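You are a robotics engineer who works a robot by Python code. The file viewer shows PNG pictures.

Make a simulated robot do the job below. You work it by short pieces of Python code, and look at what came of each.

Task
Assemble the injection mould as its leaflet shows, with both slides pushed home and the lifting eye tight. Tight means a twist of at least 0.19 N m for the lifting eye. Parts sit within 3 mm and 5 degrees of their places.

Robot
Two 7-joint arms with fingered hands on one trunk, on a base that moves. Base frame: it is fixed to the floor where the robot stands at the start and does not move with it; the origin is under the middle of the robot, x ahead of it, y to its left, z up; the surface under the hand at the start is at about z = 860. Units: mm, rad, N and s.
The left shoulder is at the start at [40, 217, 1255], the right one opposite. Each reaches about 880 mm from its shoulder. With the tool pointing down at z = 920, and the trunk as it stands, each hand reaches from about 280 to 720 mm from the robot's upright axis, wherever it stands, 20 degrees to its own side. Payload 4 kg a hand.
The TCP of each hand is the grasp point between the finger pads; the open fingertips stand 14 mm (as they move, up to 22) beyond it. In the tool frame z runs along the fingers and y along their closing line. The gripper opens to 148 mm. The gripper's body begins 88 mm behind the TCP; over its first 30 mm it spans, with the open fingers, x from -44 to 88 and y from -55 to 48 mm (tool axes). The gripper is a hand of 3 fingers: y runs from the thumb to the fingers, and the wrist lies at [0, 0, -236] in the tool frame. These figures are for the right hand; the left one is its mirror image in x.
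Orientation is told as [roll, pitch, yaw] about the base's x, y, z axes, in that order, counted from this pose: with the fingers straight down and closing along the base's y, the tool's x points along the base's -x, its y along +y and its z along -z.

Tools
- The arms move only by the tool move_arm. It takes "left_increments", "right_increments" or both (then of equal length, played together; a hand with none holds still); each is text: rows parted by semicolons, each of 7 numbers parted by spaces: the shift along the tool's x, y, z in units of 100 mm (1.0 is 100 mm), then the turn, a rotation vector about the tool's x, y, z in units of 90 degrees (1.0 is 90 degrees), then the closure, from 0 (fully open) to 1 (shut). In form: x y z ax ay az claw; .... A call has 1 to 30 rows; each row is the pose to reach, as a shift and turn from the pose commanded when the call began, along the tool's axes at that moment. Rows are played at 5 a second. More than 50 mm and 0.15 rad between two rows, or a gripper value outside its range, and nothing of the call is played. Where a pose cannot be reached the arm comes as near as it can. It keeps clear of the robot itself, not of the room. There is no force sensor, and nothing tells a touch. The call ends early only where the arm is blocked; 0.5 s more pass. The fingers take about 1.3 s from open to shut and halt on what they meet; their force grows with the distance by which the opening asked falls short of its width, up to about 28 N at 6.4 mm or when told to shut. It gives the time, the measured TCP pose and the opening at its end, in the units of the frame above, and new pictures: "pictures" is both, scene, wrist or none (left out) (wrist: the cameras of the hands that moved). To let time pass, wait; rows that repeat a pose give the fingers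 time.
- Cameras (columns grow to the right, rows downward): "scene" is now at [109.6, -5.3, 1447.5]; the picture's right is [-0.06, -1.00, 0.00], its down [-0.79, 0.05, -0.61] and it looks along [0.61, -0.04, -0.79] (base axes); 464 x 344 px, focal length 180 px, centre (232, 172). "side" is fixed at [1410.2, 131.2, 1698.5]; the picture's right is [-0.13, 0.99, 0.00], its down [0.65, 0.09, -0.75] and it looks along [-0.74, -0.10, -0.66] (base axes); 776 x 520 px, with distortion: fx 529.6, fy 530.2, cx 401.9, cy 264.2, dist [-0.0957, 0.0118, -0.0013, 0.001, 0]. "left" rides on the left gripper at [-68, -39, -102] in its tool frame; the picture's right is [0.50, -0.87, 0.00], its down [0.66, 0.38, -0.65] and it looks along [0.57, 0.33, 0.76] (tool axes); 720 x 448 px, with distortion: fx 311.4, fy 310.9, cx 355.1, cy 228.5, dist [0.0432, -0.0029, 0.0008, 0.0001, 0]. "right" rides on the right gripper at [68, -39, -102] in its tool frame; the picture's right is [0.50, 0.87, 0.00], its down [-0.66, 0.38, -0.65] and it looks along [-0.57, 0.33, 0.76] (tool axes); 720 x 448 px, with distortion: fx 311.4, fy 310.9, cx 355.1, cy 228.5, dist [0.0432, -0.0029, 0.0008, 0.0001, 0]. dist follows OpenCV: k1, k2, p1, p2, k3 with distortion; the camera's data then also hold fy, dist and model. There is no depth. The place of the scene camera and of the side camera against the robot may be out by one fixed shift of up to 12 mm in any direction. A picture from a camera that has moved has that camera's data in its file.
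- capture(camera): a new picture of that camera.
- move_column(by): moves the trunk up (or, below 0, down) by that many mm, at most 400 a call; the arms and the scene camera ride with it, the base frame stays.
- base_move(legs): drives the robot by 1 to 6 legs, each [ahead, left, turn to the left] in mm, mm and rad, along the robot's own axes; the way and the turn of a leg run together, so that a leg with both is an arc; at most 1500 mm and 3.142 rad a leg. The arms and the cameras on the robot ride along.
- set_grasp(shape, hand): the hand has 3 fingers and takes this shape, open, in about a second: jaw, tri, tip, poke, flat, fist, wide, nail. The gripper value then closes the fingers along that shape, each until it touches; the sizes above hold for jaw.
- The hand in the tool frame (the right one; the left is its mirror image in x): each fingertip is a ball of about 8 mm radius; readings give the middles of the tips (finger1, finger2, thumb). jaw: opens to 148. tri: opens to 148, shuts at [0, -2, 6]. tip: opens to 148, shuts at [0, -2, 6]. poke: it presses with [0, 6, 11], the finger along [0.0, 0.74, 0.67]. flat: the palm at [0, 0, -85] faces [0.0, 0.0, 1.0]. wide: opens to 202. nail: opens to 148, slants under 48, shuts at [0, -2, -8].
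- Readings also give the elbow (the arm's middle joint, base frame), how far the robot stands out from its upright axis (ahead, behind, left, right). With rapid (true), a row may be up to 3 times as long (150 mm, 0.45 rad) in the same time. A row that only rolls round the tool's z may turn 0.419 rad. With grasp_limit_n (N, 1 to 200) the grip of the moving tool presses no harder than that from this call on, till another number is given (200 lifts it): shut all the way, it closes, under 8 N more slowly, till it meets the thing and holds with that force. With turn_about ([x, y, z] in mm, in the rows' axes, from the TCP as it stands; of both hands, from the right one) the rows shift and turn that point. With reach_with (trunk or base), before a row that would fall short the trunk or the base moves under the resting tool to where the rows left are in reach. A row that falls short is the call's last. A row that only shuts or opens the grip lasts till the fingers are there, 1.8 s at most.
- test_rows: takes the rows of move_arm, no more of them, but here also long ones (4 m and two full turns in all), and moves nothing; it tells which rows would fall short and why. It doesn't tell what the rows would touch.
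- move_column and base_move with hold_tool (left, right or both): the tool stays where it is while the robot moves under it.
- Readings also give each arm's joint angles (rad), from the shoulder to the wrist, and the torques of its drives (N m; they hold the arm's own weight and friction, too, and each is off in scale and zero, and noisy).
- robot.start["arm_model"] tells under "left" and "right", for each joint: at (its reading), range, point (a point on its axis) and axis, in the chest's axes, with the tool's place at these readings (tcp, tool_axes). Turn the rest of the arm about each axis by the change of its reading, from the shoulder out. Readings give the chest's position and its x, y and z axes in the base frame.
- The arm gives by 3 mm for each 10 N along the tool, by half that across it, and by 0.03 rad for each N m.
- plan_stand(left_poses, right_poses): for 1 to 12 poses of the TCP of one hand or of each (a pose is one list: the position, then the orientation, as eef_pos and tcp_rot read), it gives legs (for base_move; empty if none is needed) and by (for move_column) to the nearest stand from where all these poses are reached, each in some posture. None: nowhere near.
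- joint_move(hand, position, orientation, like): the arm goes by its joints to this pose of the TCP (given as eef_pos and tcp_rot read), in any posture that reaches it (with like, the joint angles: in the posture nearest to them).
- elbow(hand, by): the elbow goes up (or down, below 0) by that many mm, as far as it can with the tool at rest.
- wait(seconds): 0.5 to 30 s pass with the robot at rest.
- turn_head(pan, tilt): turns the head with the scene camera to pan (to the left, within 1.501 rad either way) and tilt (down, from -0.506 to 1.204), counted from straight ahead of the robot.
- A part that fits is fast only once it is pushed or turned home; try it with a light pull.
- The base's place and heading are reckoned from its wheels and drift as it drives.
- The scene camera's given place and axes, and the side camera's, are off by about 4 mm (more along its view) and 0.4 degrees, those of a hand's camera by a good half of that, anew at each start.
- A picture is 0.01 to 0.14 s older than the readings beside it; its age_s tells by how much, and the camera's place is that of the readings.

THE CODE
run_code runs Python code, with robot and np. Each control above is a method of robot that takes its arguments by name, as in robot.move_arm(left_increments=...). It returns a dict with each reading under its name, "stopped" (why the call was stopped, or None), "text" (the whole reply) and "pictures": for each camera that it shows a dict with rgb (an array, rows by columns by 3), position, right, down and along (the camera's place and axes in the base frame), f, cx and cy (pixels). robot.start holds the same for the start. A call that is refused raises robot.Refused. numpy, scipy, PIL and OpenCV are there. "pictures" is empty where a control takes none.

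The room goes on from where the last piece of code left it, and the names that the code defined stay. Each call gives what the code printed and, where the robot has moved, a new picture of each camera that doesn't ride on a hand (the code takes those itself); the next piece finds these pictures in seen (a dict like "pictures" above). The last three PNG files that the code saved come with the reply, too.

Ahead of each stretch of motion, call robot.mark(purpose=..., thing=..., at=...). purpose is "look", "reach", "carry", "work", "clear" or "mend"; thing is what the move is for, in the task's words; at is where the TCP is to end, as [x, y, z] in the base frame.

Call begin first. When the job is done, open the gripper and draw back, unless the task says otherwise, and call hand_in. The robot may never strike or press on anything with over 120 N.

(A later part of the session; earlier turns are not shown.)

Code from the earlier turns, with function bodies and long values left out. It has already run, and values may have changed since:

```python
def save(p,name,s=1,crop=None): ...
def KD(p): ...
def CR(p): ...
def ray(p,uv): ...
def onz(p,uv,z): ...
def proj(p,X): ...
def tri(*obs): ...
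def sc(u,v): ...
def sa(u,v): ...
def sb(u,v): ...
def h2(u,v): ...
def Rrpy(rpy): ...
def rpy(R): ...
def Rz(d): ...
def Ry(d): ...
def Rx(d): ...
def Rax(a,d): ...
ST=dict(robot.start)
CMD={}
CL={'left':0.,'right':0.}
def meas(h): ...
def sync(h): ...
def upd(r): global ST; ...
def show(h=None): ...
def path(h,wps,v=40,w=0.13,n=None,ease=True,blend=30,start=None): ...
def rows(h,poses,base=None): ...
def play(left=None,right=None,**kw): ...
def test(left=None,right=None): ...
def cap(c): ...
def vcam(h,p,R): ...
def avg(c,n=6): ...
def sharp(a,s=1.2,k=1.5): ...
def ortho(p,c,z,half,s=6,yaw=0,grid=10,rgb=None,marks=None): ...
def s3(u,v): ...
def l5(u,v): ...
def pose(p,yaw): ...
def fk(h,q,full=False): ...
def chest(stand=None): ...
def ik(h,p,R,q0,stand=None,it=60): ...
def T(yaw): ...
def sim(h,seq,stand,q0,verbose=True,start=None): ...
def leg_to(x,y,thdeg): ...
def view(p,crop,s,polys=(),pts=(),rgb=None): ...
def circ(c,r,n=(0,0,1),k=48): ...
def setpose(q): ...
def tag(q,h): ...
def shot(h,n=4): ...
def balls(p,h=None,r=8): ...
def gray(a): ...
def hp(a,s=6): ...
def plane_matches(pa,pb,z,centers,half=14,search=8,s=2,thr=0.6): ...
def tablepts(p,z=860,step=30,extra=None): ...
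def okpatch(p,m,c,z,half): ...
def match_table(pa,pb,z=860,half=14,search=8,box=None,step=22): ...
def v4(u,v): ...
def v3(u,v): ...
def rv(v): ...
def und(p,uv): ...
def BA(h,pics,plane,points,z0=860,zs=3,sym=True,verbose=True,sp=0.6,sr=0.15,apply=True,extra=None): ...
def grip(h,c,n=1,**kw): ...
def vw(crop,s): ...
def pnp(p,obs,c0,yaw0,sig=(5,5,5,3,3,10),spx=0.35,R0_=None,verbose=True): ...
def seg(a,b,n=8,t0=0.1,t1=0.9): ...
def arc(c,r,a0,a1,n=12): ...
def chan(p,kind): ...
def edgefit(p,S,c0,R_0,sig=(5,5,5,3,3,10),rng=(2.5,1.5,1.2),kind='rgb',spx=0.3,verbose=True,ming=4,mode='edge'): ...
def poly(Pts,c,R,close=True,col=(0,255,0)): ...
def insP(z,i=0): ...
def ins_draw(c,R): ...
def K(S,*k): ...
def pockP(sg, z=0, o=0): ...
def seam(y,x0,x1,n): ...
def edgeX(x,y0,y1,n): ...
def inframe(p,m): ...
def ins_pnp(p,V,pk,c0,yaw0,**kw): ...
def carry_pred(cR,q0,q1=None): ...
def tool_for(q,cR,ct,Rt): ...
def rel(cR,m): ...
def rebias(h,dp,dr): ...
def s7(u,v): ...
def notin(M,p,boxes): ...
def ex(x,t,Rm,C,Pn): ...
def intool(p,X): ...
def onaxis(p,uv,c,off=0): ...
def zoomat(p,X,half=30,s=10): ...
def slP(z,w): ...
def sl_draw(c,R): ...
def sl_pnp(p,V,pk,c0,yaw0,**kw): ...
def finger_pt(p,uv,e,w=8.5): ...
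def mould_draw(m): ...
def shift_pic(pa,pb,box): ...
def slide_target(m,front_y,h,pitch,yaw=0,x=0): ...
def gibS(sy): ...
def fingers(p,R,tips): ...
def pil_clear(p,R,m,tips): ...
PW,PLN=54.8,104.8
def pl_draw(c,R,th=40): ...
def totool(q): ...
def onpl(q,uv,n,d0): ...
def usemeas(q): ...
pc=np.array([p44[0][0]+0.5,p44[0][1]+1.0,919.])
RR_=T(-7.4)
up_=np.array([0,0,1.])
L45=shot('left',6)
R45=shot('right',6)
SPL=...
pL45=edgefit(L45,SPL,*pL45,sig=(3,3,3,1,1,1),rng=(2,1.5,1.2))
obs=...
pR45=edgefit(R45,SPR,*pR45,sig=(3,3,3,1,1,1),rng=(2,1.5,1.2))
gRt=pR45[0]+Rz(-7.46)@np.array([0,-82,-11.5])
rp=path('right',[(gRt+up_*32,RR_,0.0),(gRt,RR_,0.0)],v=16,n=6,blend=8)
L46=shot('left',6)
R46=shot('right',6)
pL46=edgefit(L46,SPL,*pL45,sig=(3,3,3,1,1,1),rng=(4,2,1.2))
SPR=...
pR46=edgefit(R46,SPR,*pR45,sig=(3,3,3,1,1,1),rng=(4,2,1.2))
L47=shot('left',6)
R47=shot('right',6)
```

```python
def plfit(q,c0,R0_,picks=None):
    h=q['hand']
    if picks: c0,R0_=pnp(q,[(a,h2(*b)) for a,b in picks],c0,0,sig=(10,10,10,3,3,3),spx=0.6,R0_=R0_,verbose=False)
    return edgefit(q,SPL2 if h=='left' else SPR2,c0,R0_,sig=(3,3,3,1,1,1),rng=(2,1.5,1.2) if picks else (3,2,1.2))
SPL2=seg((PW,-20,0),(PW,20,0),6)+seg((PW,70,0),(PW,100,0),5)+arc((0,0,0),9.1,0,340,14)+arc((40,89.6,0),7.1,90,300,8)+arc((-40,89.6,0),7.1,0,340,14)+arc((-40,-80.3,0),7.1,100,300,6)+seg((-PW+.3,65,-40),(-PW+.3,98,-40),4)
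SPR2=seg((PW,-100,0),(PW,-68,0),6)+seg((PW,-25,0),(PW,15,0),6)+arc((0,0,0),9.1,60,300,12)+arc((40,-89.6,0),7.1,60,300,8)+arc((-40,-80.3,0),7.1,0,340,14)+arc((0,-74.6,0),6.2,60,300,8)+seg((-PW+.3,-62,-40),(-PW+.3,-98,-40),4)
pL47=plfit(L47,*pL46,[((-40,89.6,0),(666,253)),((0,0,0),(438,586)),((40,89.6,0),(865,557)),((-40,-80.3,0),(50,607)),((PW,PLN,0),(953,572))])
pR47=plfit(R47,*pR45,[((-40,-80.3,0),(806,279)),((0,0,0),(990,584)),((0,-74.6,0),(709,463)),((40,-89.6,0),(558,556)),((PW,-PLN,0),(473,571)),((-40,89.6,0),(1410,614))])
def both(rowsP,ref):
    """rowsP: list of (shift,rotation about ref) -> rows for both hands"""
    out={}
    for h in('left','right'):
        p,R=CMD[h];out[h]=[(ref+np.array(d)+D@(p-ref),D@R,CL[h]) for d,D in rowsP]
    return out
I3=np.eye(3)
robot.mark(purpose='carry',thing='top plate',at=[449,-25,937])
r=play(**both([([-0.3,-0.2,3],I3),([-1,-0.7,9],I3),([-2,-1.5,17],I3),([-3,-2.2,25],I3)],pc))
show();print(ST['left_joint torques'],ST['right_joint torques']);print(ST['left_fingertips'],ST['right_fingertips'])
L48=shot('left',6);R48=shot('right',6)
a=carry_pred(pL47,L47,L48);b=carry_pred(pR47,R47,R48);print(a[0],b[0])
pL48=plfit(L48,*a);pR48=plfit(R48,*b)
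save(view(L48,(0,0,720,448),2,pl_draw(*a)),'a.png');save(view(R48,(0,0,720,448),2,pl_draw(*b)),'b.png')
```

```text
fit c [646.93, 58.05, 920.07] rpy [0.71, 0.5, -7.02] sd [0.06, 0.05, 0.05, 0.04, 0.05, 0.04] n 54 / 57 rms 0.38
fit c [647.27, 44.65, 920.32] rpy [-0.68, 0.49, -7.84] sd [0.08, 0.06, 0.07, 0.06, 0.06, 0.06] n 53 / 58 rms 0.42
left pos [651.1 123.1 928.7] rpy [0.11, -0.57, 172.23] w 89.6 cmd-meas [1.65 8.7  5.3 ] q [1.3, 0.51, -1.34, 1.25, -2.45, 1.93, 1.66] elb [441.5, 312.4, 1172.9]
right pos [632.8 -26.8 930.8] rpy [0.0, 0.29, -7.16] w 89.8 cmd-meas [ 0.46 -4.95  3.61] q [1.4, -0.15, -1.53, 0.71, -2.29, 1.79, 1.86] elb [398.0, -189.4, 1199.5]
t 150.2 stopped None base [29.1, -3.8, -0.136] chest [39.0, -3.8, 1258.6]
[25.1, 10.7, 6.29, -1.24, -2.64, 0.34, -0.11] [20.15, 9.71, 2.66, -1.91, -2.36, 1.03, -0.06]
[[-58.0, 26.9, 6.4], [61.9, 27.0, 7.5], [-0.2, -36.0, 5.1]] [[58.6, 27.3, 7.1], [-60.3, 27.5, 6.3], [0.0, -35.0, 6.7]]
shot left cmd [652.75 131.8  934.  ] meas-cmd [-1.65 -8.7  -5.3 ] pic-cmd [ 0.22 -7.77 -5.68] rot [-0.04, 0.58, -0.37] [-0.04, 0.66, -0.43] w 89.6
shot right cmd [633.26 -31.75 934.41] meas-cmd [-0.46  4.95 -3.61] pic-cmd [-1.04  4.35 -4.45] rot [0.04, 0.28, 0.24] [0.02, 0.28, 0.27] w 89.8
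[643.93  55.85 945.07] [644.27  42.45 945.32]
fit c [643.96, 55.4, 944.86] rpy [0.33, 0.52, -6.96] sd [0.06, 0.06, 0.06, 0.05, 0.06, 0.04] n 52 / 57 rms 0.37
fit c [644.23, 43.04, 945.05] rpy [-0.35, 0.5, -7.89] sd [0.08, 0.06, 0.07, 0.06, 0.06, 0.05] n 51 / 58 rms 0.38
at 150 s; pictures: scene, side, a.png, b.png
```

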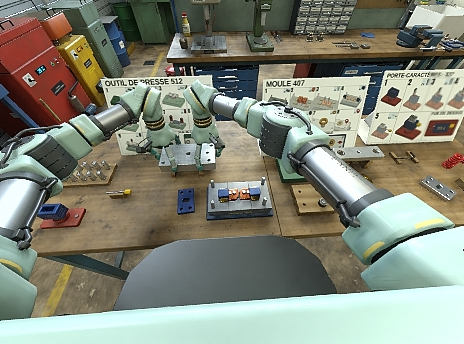

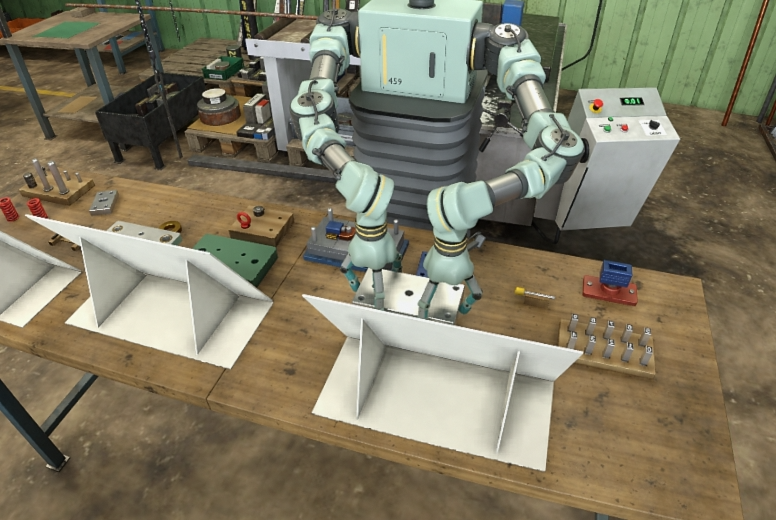

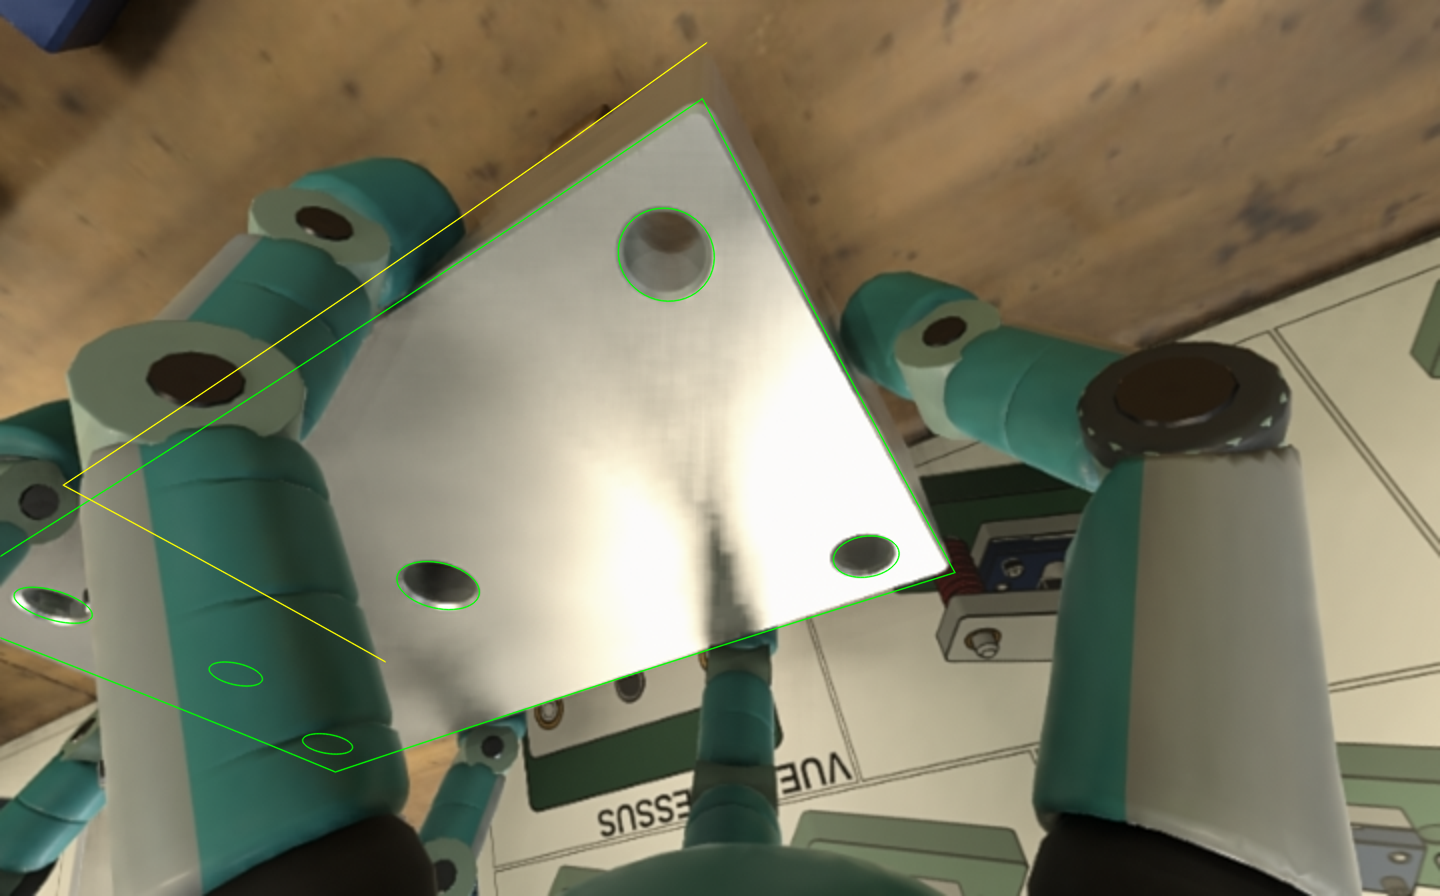

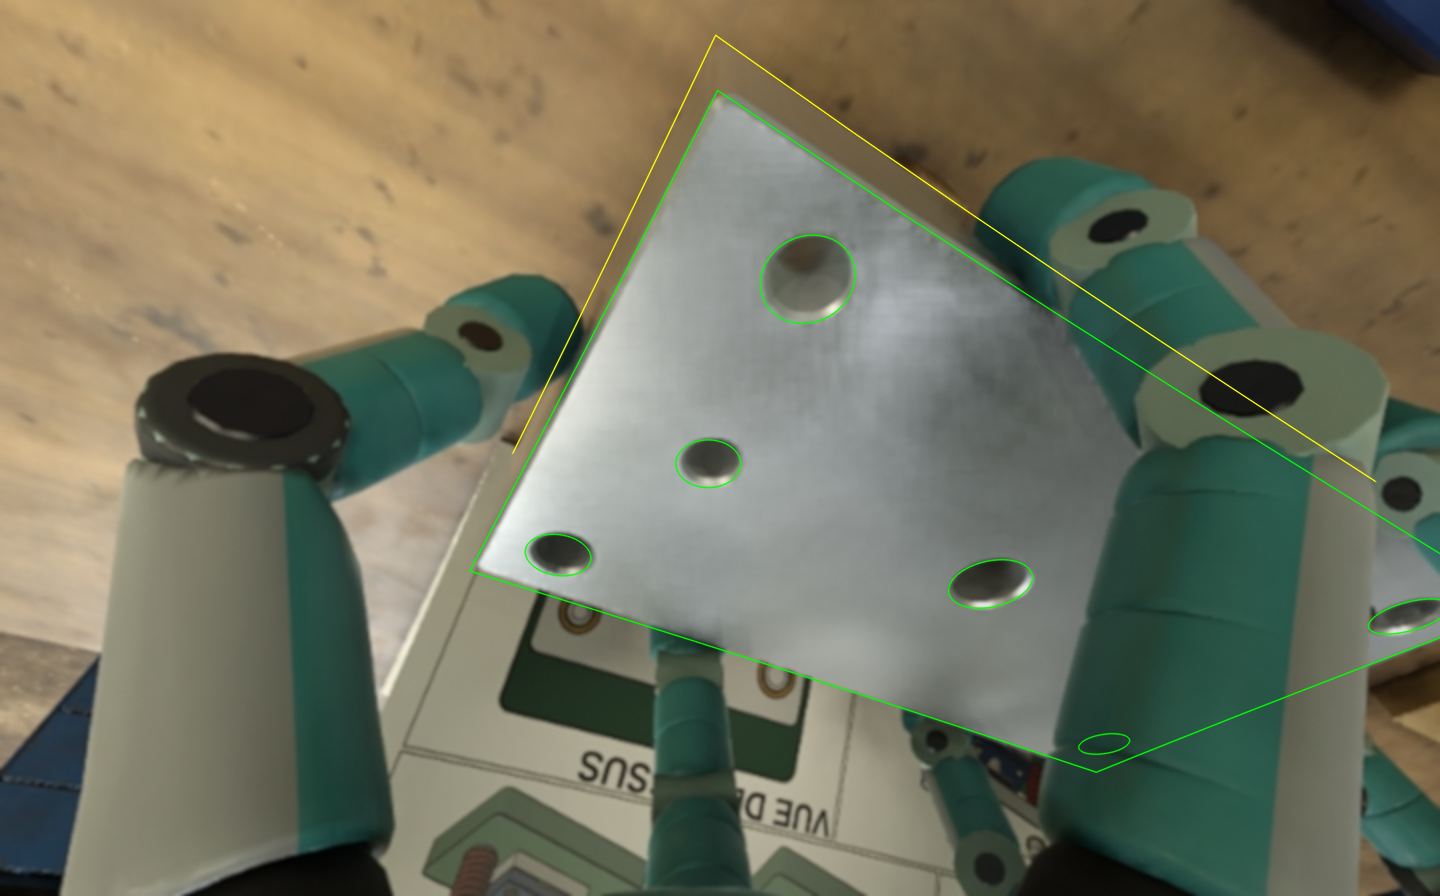

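```python
pcur=np.array([644.1,49.2,941.5]);MC=np.array([438.5,-106,908.]);MR=Rz(-7.4)
stop1=MC+MR@np.array([20,0,39+13+40.])
via=pcur+(stop1-pcur)*0.17;via[2]=stop1[2]+2
pth=path('left',[(via,I3,1),(stop1,I3,1)],v=28,start=(pcur,I3,1),blend=40)
for x in pth: print(np.round(MR.T@(x[0]-MC)-[55,0,40],1))
bb=both([(x[0]-pcur,I3) for x in pth],pcur)
test(**bb)
```

```text
[125.3 176.4   1.3]
[117.6 168.   18. ]
[106.5 155.8  38. ]
[ 92.6 140.5  50. ]
[ 75.8 122.   53.6]
[ 57.7 102.   53.4]
[39.5 82.  53.1]
[21.3 62.  52.8]
[ 3.2 42.  52.6]
[-15.   22.   52.3]
[-28.6   7.   52.1]
[-35.  -0.  52.]
every row is in reach
left fingertips at the last pose, as now bent (base frame): [[407.0, -48.0, 985.0], [525.0, -63.0, 984.0], [473.0, 7.0, 986.0]]
right fingertips at the last pose, as now bent (base frame): [[394.0, -156.0, 986.0], [512.0, -172.0, 986.0], [444.0, -227.0, 987.0]]
at 150 s; pictures: scene, side
```

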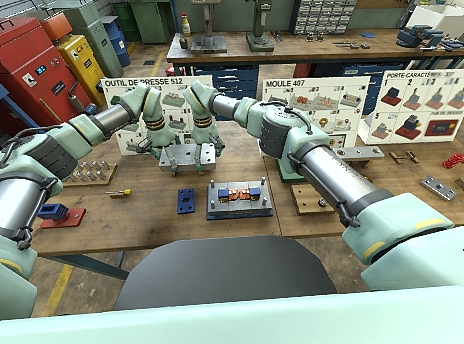

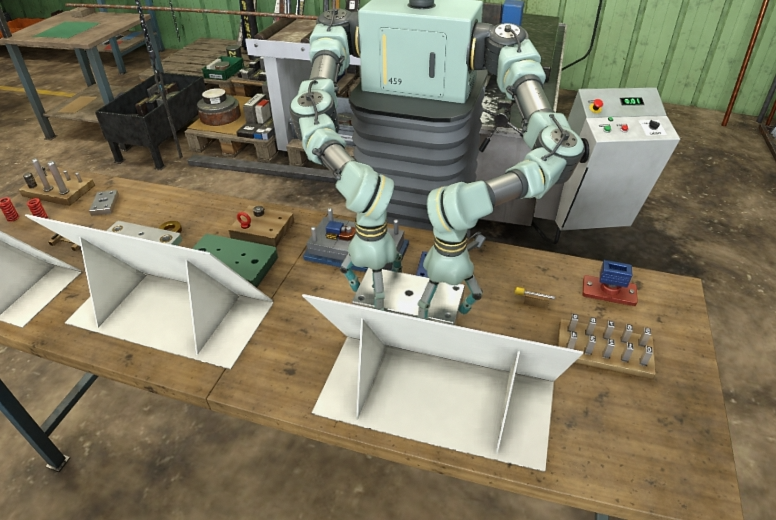

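```python
r=play(**bb)
show();print(ST['left_joint torques'],ST['right_joint torques']);print(ST['left_fingertips'],ST['right_fingertips'])
L49=shot('left',8);R49=shot('right',8)
a=carry_pred(pL48,L48,L49);b=carry_pred(pR48,R48,R49);print(a[0],b[0])
pL49=plfit(L49,*a);pR49=plfit(R49,*b)
save(view(L49,(0,0,720,448),2,pl_draw(*pL49)),'a.png');save(view(R49,(0,0,720,448),2,pl_draw(*pR49)),'b.png')
```

```text
left pos [465.7 -34.7 987.7] rpy [-0.34, -0.06, 172.17] w 89.0 cmd-meas [1.28 8.72 4.8 ] q [1.35, 0.32, -1.37, 1.88, -2.52, 2.2, 2.33] elb [453.4, 241.7, 1180.8]
right pos [ 447.  -187.   990.6] rpy [0.06, 0.0, -7.05] w 89.7 cmd-meas [ 0.49 -2.53  2.31] q [1.43, 0.58, -1.47, 2.0, -2.34, 2.01, 2.3] elb [331.8, -441.3, 1212.1]
t 153.1 stopped None base [29.2, -3.9, -0.136] chest [36.5, -6.6, 1253.1]
[20.51, 6.35, 6.96, 1.09, -0.15, 2.2, -0.02] [15.3, 10.41, 5.21, 0.68, -0.51, 2.44, -0.01]
[[-58.8, 26.6, 6.9], [60.1, 28.0, 7.3], [0.7, -35.1, 5.7]] [[58.6, 27.3, 7.1], [-60.3, 27.5, 6.3], [-0.8, -34.4, 5.6]]
shot left cmd [466.98 -25.98 992.5 ] meas-cmd [-1.28 -8.72 -4.8 ] pic-cmd [ 0.34 -7.06 -3.58] rot [0.35, 0.01, -0.43] [0.22, 0.09, -0.28] w 89.0
shot right cmd [ 447.49 -189.53  992.91] meas-cmd [-0.49  2.53 -2.31] pic-cmd [-1.    1.29 -3.46] rot [0.06, -0.01, 0.35] [0.1, -0.08, 0.21] w 89.7
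[ 458.19 -102.38 1003.36] [ 458.47 -114.74 1003.55]
fit c [457.46, -103.42, 1002.71] rpy [0.67, 0.55, -7.45] sd [0.05, 0.06, 0.05, 0.04, 0.05, 0.04] n 50 / 57 rms 0.34
fit c [459.29, -114.49, 1003.42] rpy [0.45, 1.09, -8.59] sd [0.13, 0.09, 0.12, 0.09, 0.08, 0.09] n 31 / 58 rms 0.32
at 153 s; pictures: scene, side, a.png, b.png
```

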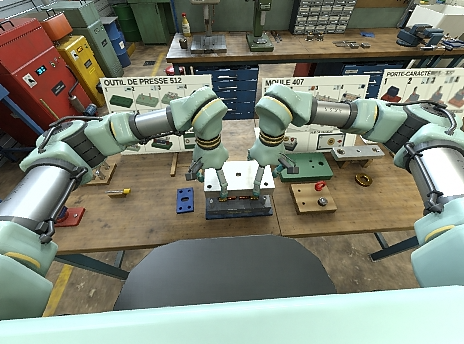

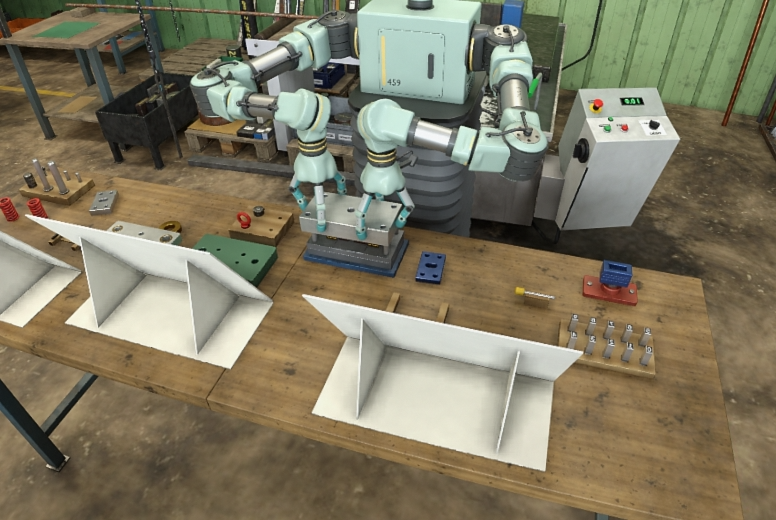

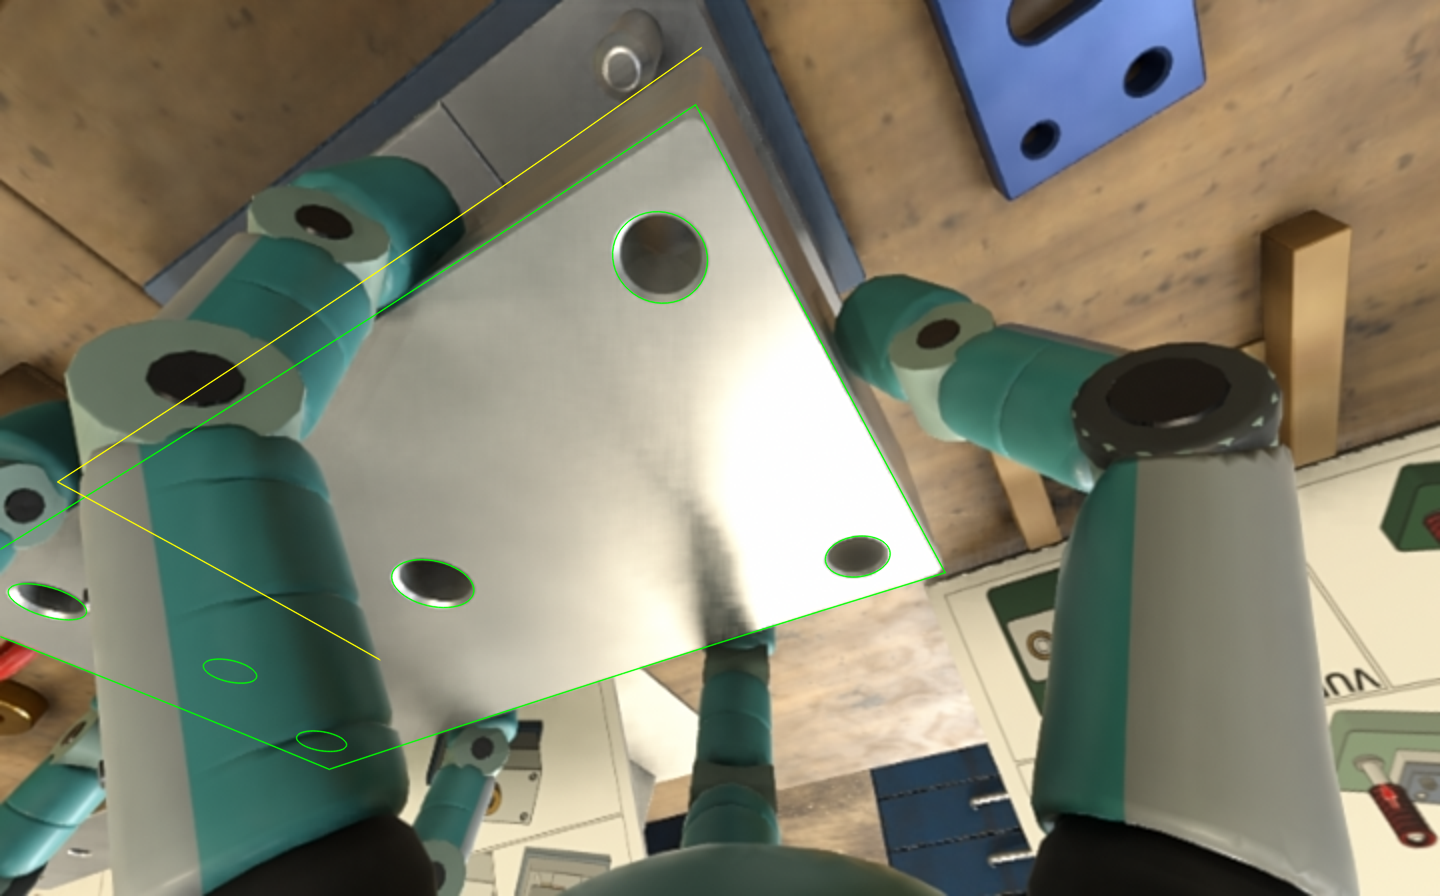

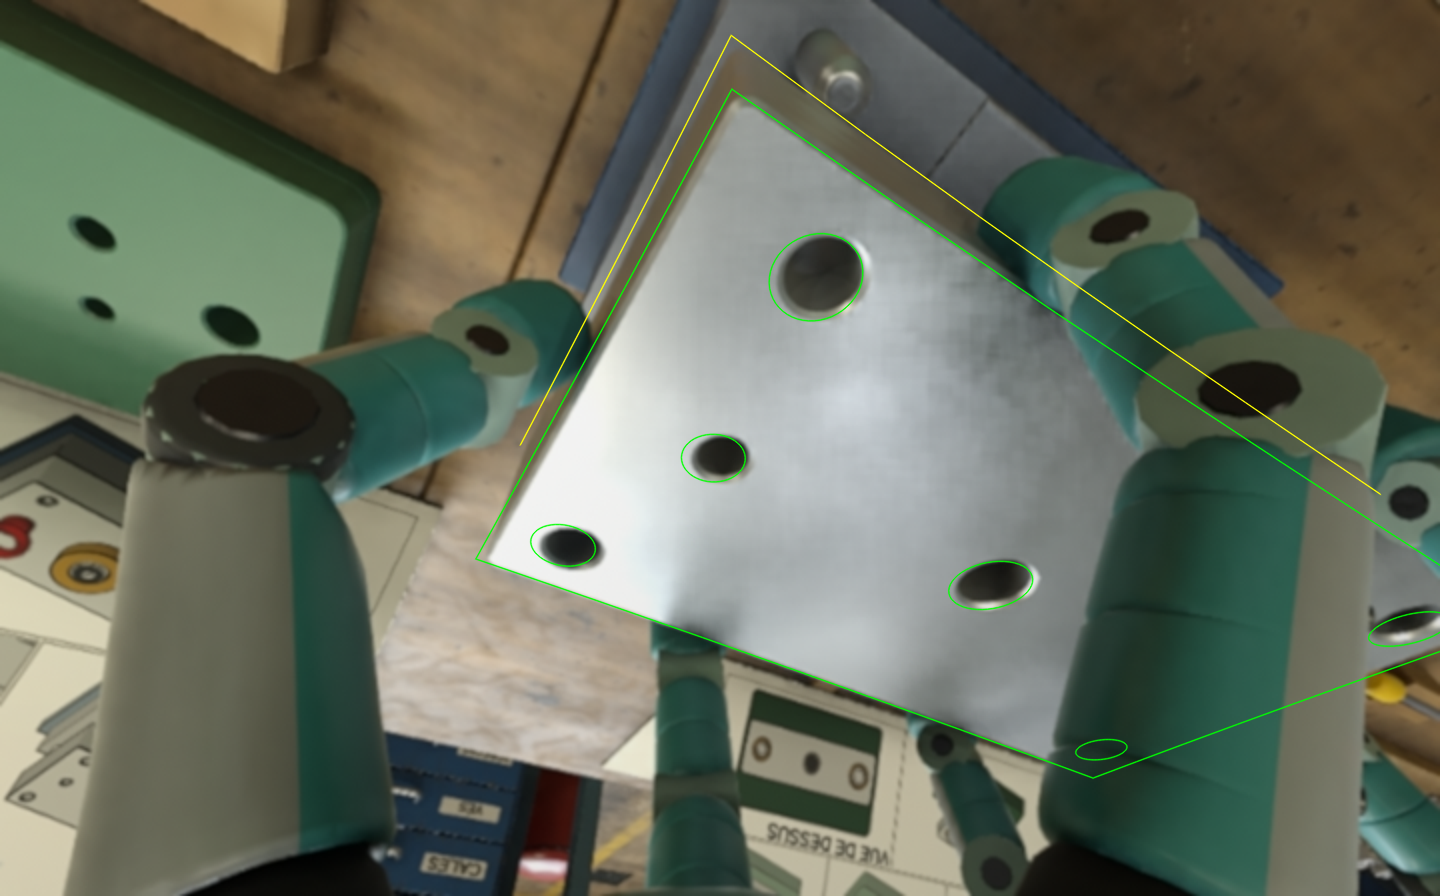

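```python
pR49=plfit(R49,*b,[((-40,-80.3,0),(823,277)),((0,0,0),(996,585)),((0,-74.6,0),(721,458)),((40,-89.6,0),(570,549)),((PW,-PLN,0),(486,563)),((-40,89.6,0),(1412,627))])
save(view(L49,(200,0,440,180),6,pl_draw(*pL49)),'a.png');save(view(R49,(270,0,510,180),6,pl_draw(*pR49)),'b.png')
S49=avg('side',12);save(view(S49,(290,180,420,280),10),'c.png')
```

```text
fit c [459.34, -112.31, 1002.55] rpy [0.56, 0.01, -8.24] sd [0.09, 0.07, 0.09, 0.06, 0.09, 0.05] n 51 / 58 rms 0.42
at 153 s; pictures: a.png, b.png, c.png
```

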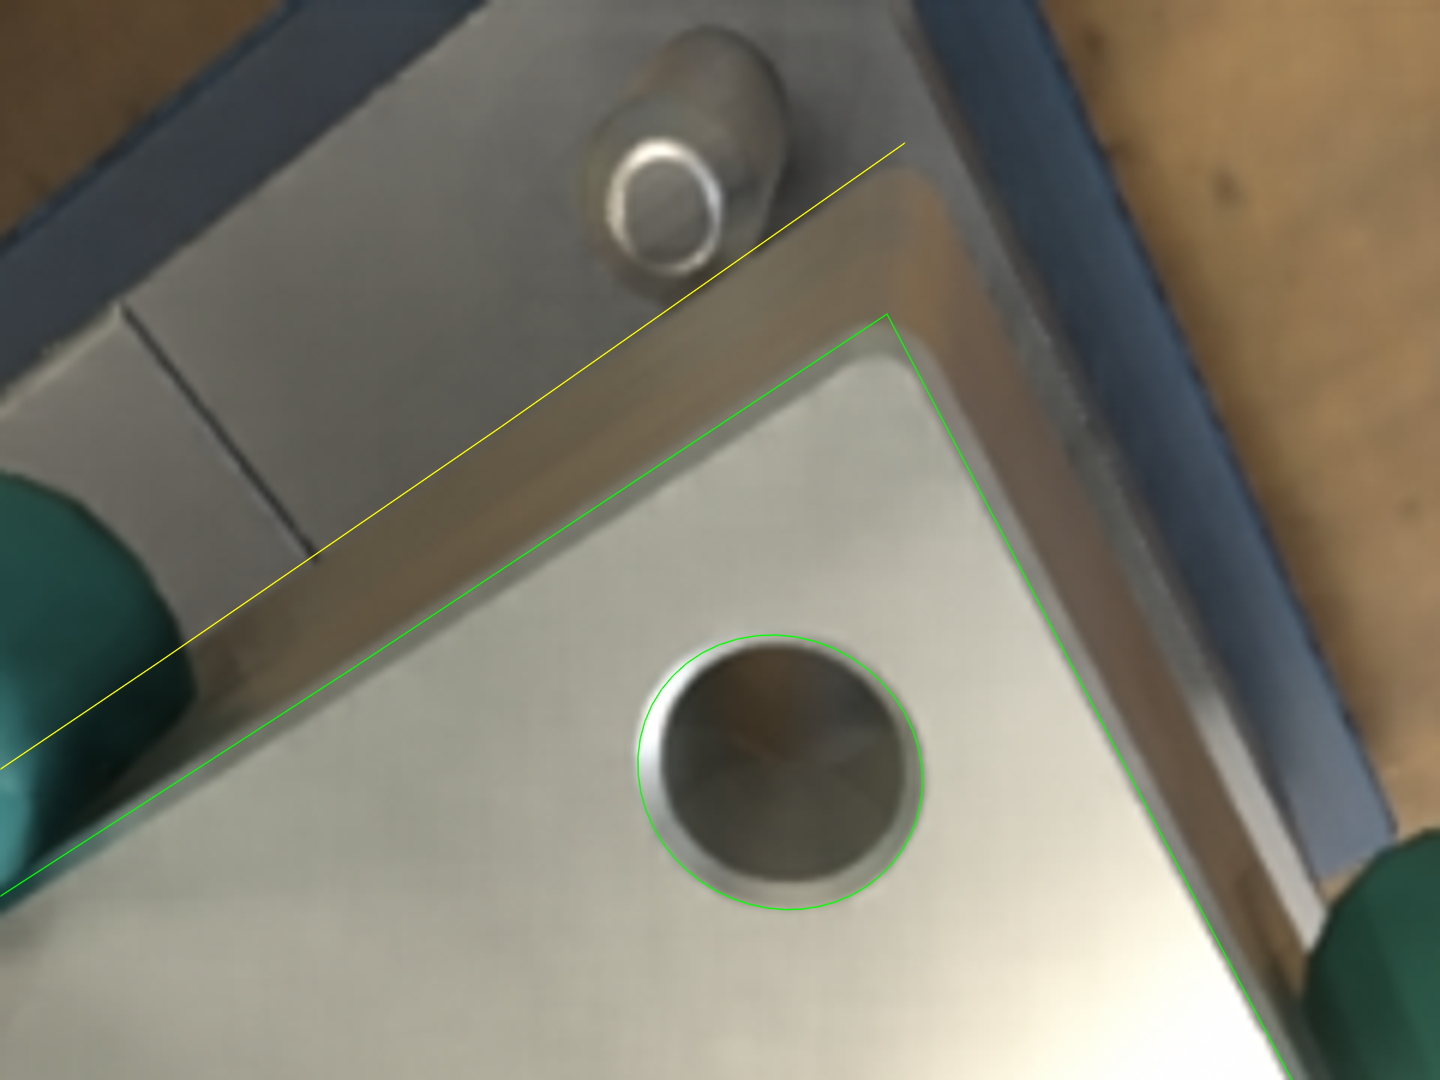

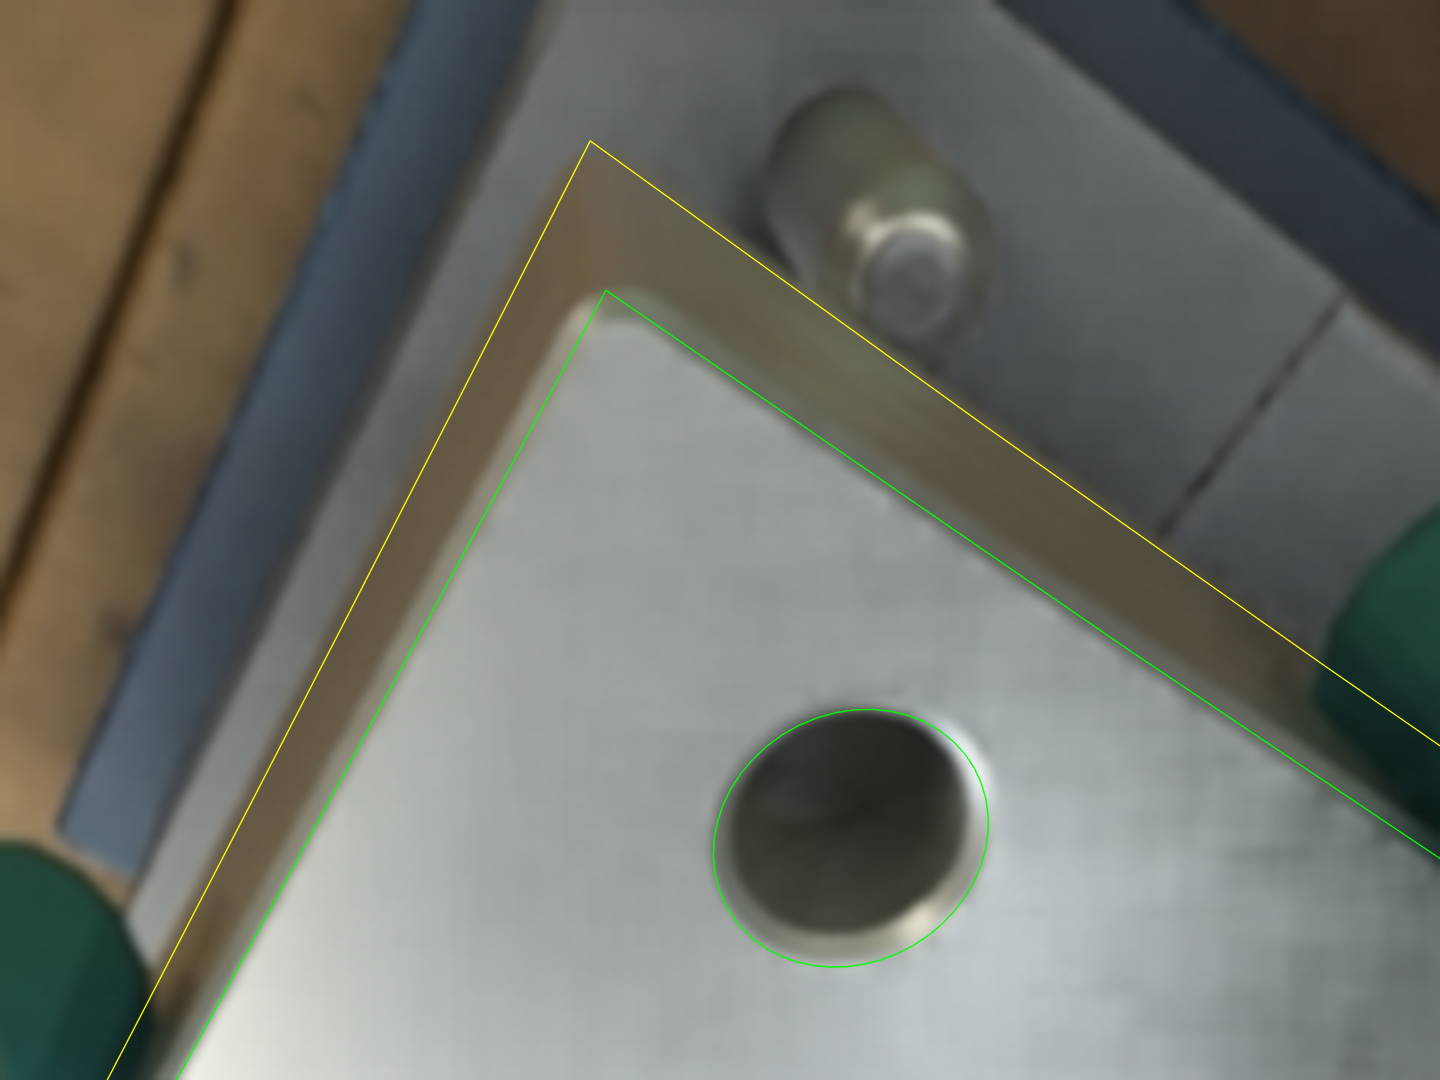

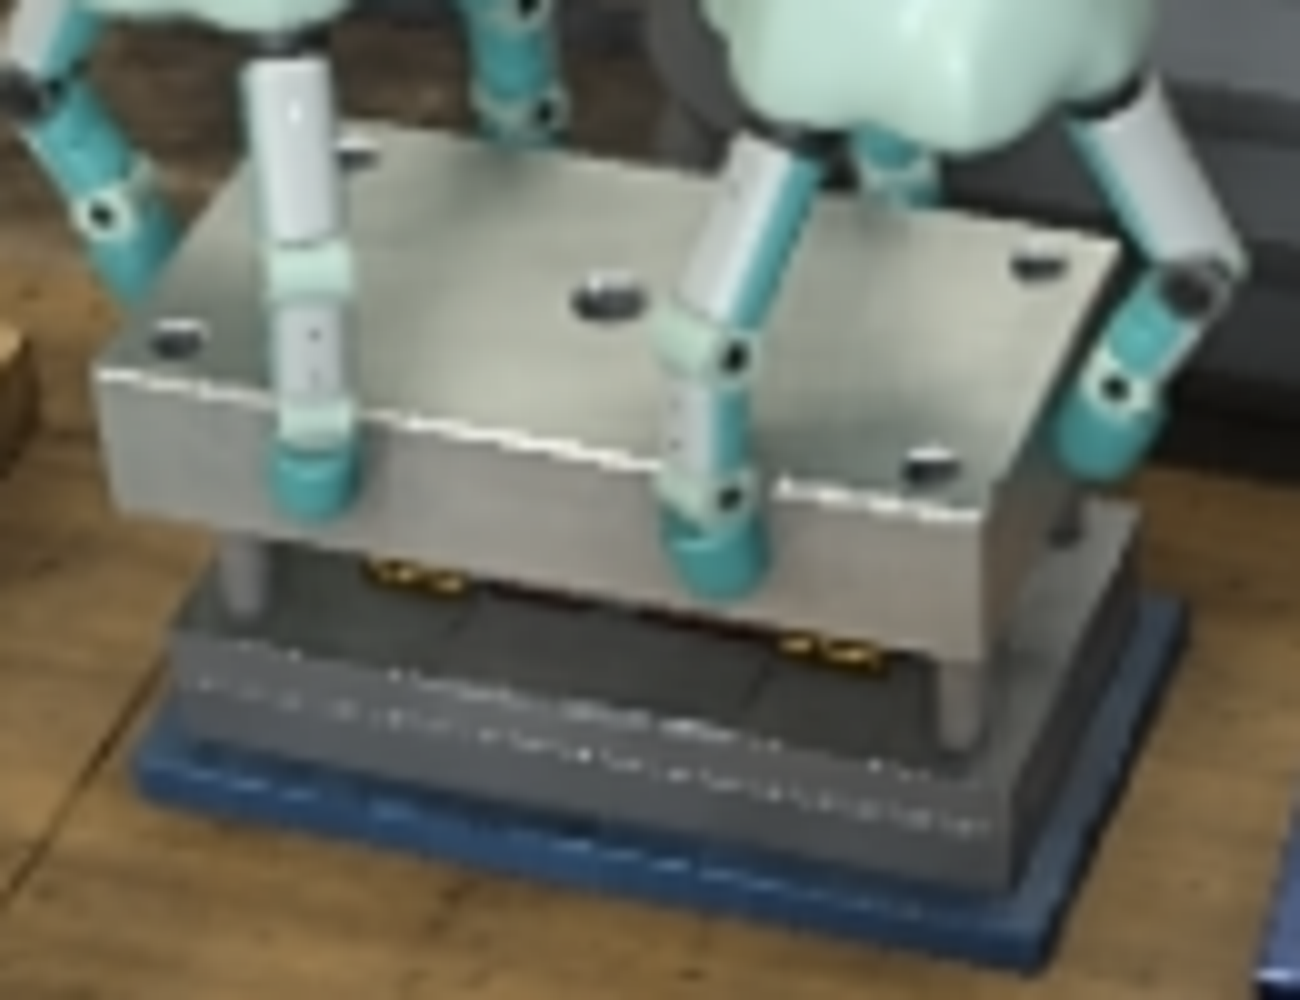

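```python
QL=inframe(L49,pL49);QR=inframe(R49,pR49)
print(QL['position'],QR['position'])
uL=vw((200,0),6);uR=vw((270,0),6)
for z in(-50,-53,-56):
    print(z,'tipL',onz(QL,uL(665,208),z),'tipR',onz(QR,uR(912,280),z))
for z in(-89,-92,-95):
    print(z,'near L',[onz(QL,uL(*u),z)[:2] for u in[(122,303),(485,3)]],'near R',[onz(QR,uR(*u),z)[:2] for u in[(1000,5),(1342,292)]])
    print('  seam',[onz(QL,uL(*u),z)[:2] for u in[(124,306),(318,560)]],[onz(QR,uR(*u),z)[:2] for u in[(1340,300),(1163,537)]])
    print('  ends',[onz(QL,uL(*u),z)[:2] for u in[(900,20),(1322,905)]],[onz(QR,uR(*u),z)[:2] for u in[(548,20),(128,915)]])
print('plate bottom ends',[onz(QL,uL(*u),-40)[:2] for u in[(935,195),(1300,940)]],[onz(QR,uR(*u),-40)[:2] for u in[(560,180),(150,970)]])
print('plate bottom near',[onz(QL,uL(*u),-40)[:2] for u in[(860,178),(200,640)]],[onz(QR,uR(*u),-40)[:2] for u in[(640,180),(1300,650)]])
```

```text
[-70.26 116.89  89.97] [ -68.6  -116.14   92.8 ]
-50 tipL [-58.29  88.88 -50.  ] tipR [-58.08 -81.5  -50.  ]
-53 tipL [-58.04  88.28 -53.  ] tipR [-57.86 -80.77 -53.  ]
-56 tipL [-57.78  87.68 -56.  ] tipR [-57.64 -80.05 -56.  ]
-89 near L [array([-71.93,  37.47]), array([-72.51,  76.92])] near R [array([-72.97, -77.79]), array([-72.46, -40.37])]
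  seam [array([-71.7 ,  37.45]), array([-48.48,  37.3 ])] [array([-71.96, -40.07]), array([-50.68, -39.47])]
  ends [array([-55.79, 103.93]), array([ 29.67, 103.93])] [array([ -54.57, -107.52]), array([  32.87, -106.45])]
-92 near L [array([-71.96,  36.14]), array([-72.55,  76.25])] near R [array([-73.04, -77.16]), array([-72.52, -39.12])]
  seam [array([-71.72,  36.11]), array([-48.11,  35.97])] [array([-72.02, -38.81]), array([-50.38, -38.2 ])]
  ends [array([-55.55, 103.72]), array([ 31.35, 103.71])] [array([ -54.34, -107.37]), array([  34.54, -106.29])]
-95 near L [array([-71.99,  34.81]), array([-72.59,  75.58])] near R [array([-73.11, -76.53]), array([-72.58, -37.87])]
  seam [array([-71.74,  34.78]), array([-47.75,  34.64])] [array([-72.07, -37.56]), array([-50.09, -36.94])]
  ends [array([-55.31, 103.5 ]), array([ 33.02, 103.5 ])] [array([ -54.11, -107.23]), array([  36.21, -106.13])]
plate bottom ends [array([-51.7 , 105.06]), array([  4.2 , 104.91])] [array([ -52.25, -105.29]), array([   9.02, -105.73])]
plate bottom near [array([-54.63, 101.67]), array([-54.47,  48.42])] [array([ -54.68, -101.17]), array([-54.72, -46.79])]
at 153 s; pictures: none, as the robot has not moved
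```

```python
pcur=np.array([458.,-108,1000.]);PR_=Rz(-7.8)
d=lambda x,y,z:PR_@np.array([x,y,z],float)
seqP=[d(-4,-0.2,-0.5),d(-11,-0.7,-2),d(-16.5,-1.0,-4),d(-18.2,-1.1,-6.5),d(-18.2,-1.1,-10),d(-18.2,-1.1,-14),d(-18.2,-1.1,-18)]
robot.mark(purpose='carry',thing='top plate',at=[449,-27,940])
r=play(**both([(x,I3) for x in seqP],pcur))
show();print(ST['left_joint torques'],ST['right_joint torques']);print(ST['left_fingertips'],ST['right_fingertips'])
L50=shot('left',8);R50=shot('right',8)
a=carry_pred(pL49,L49,L50);b=carry_pred(pR49,R49,R50);print(a[0],b[0])
pL50=plfit(L50,*a);pR50=plfit(R50,*b)
save(view(L50,(200,0,440,180),6,pl_draw(*pL50)),'a.png');save(view(R50,(270,0,510,180),6,pl_draw(*pR50)),'b.png')
S50=avg('side',12);save(view(S50,(290,180,420,280),10),'c.png')
```

```text
left pos [448.9 -32.  969.9] rpy [-0.23, -0.17, 172.17] w 88.6 cmd-meas [-0.1  7.4  4.6] q [1.3, 0.32, -1.38, 1.94, -2.55, 2.19, 2.38] elb [453.1, 244.5, 1167.5]
right pos [ 428.1 -186.5  972.9] rpy [0.06, 0.0, -7.05] w 89.3 cmd-meas [ 1.21 -1.65  2.01] q [1.38, 0.6, -1.48, 2.07, -2.38, 2.0, 2.35] elb [325.8, -446.4, 1198.0]
t 155.0 stopped None base [29.2, -3.8, -0.136] chest [36.1, -4.9, 1253.7]
[20.09, 6.49, 6.45, 1.89, -0.05, 2.16, -0.04] [14.7, 11.46, 5.06, 0.42, -0.55, 2.65, 0.05]
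[[-58.8, 26.6, 6.9], [61.0, 28.2, 7.2], [0.7, -35.1, 5.7]] [[58.6, 27.3, 7.1], [-59.9, 28.2, 6.9], [-0.8, -34.4, 5.6]]
shot left cmd [448.8 -24.6 974.5] meas-cmd [ 0.1 -7.4 -4.6] pic-cmd [-0.72 -7.93 -3.42] rot [0.25, 0.14, -0.43] [0.18, 0.16, -0.3] w 88.6
shot right cmd [ 429.31 -188.15  974.91] meas-cmd [-1.21  1.65 -2.01] pic-cmd [-1.82 -0.52 -3.78] rot [0.06, -0.01, 0.35] [0.0, 0.05, 0.32] w 89.3
[ 439.28 -102.04  984.71] [ 441.15 -110.93  984.55]
fit c [439.44, -102.16, 984.33] rpy [0.91, 0.48, -7.32] sd [0.06, 0.06, 0.05, 0.04, 0.05, 0.04] n 53 / 57 rms 0.38
fit c [440.5, -110.75, 985.05] rpy [0.58, 0.27, -8.22] sd [0.07, 0.06, 0.07, 0.06, 0.06, 0.04] n 52 / 58 rms 0.40
at 155 s; pictures: scene, side, a.png, b.png, c.png
```

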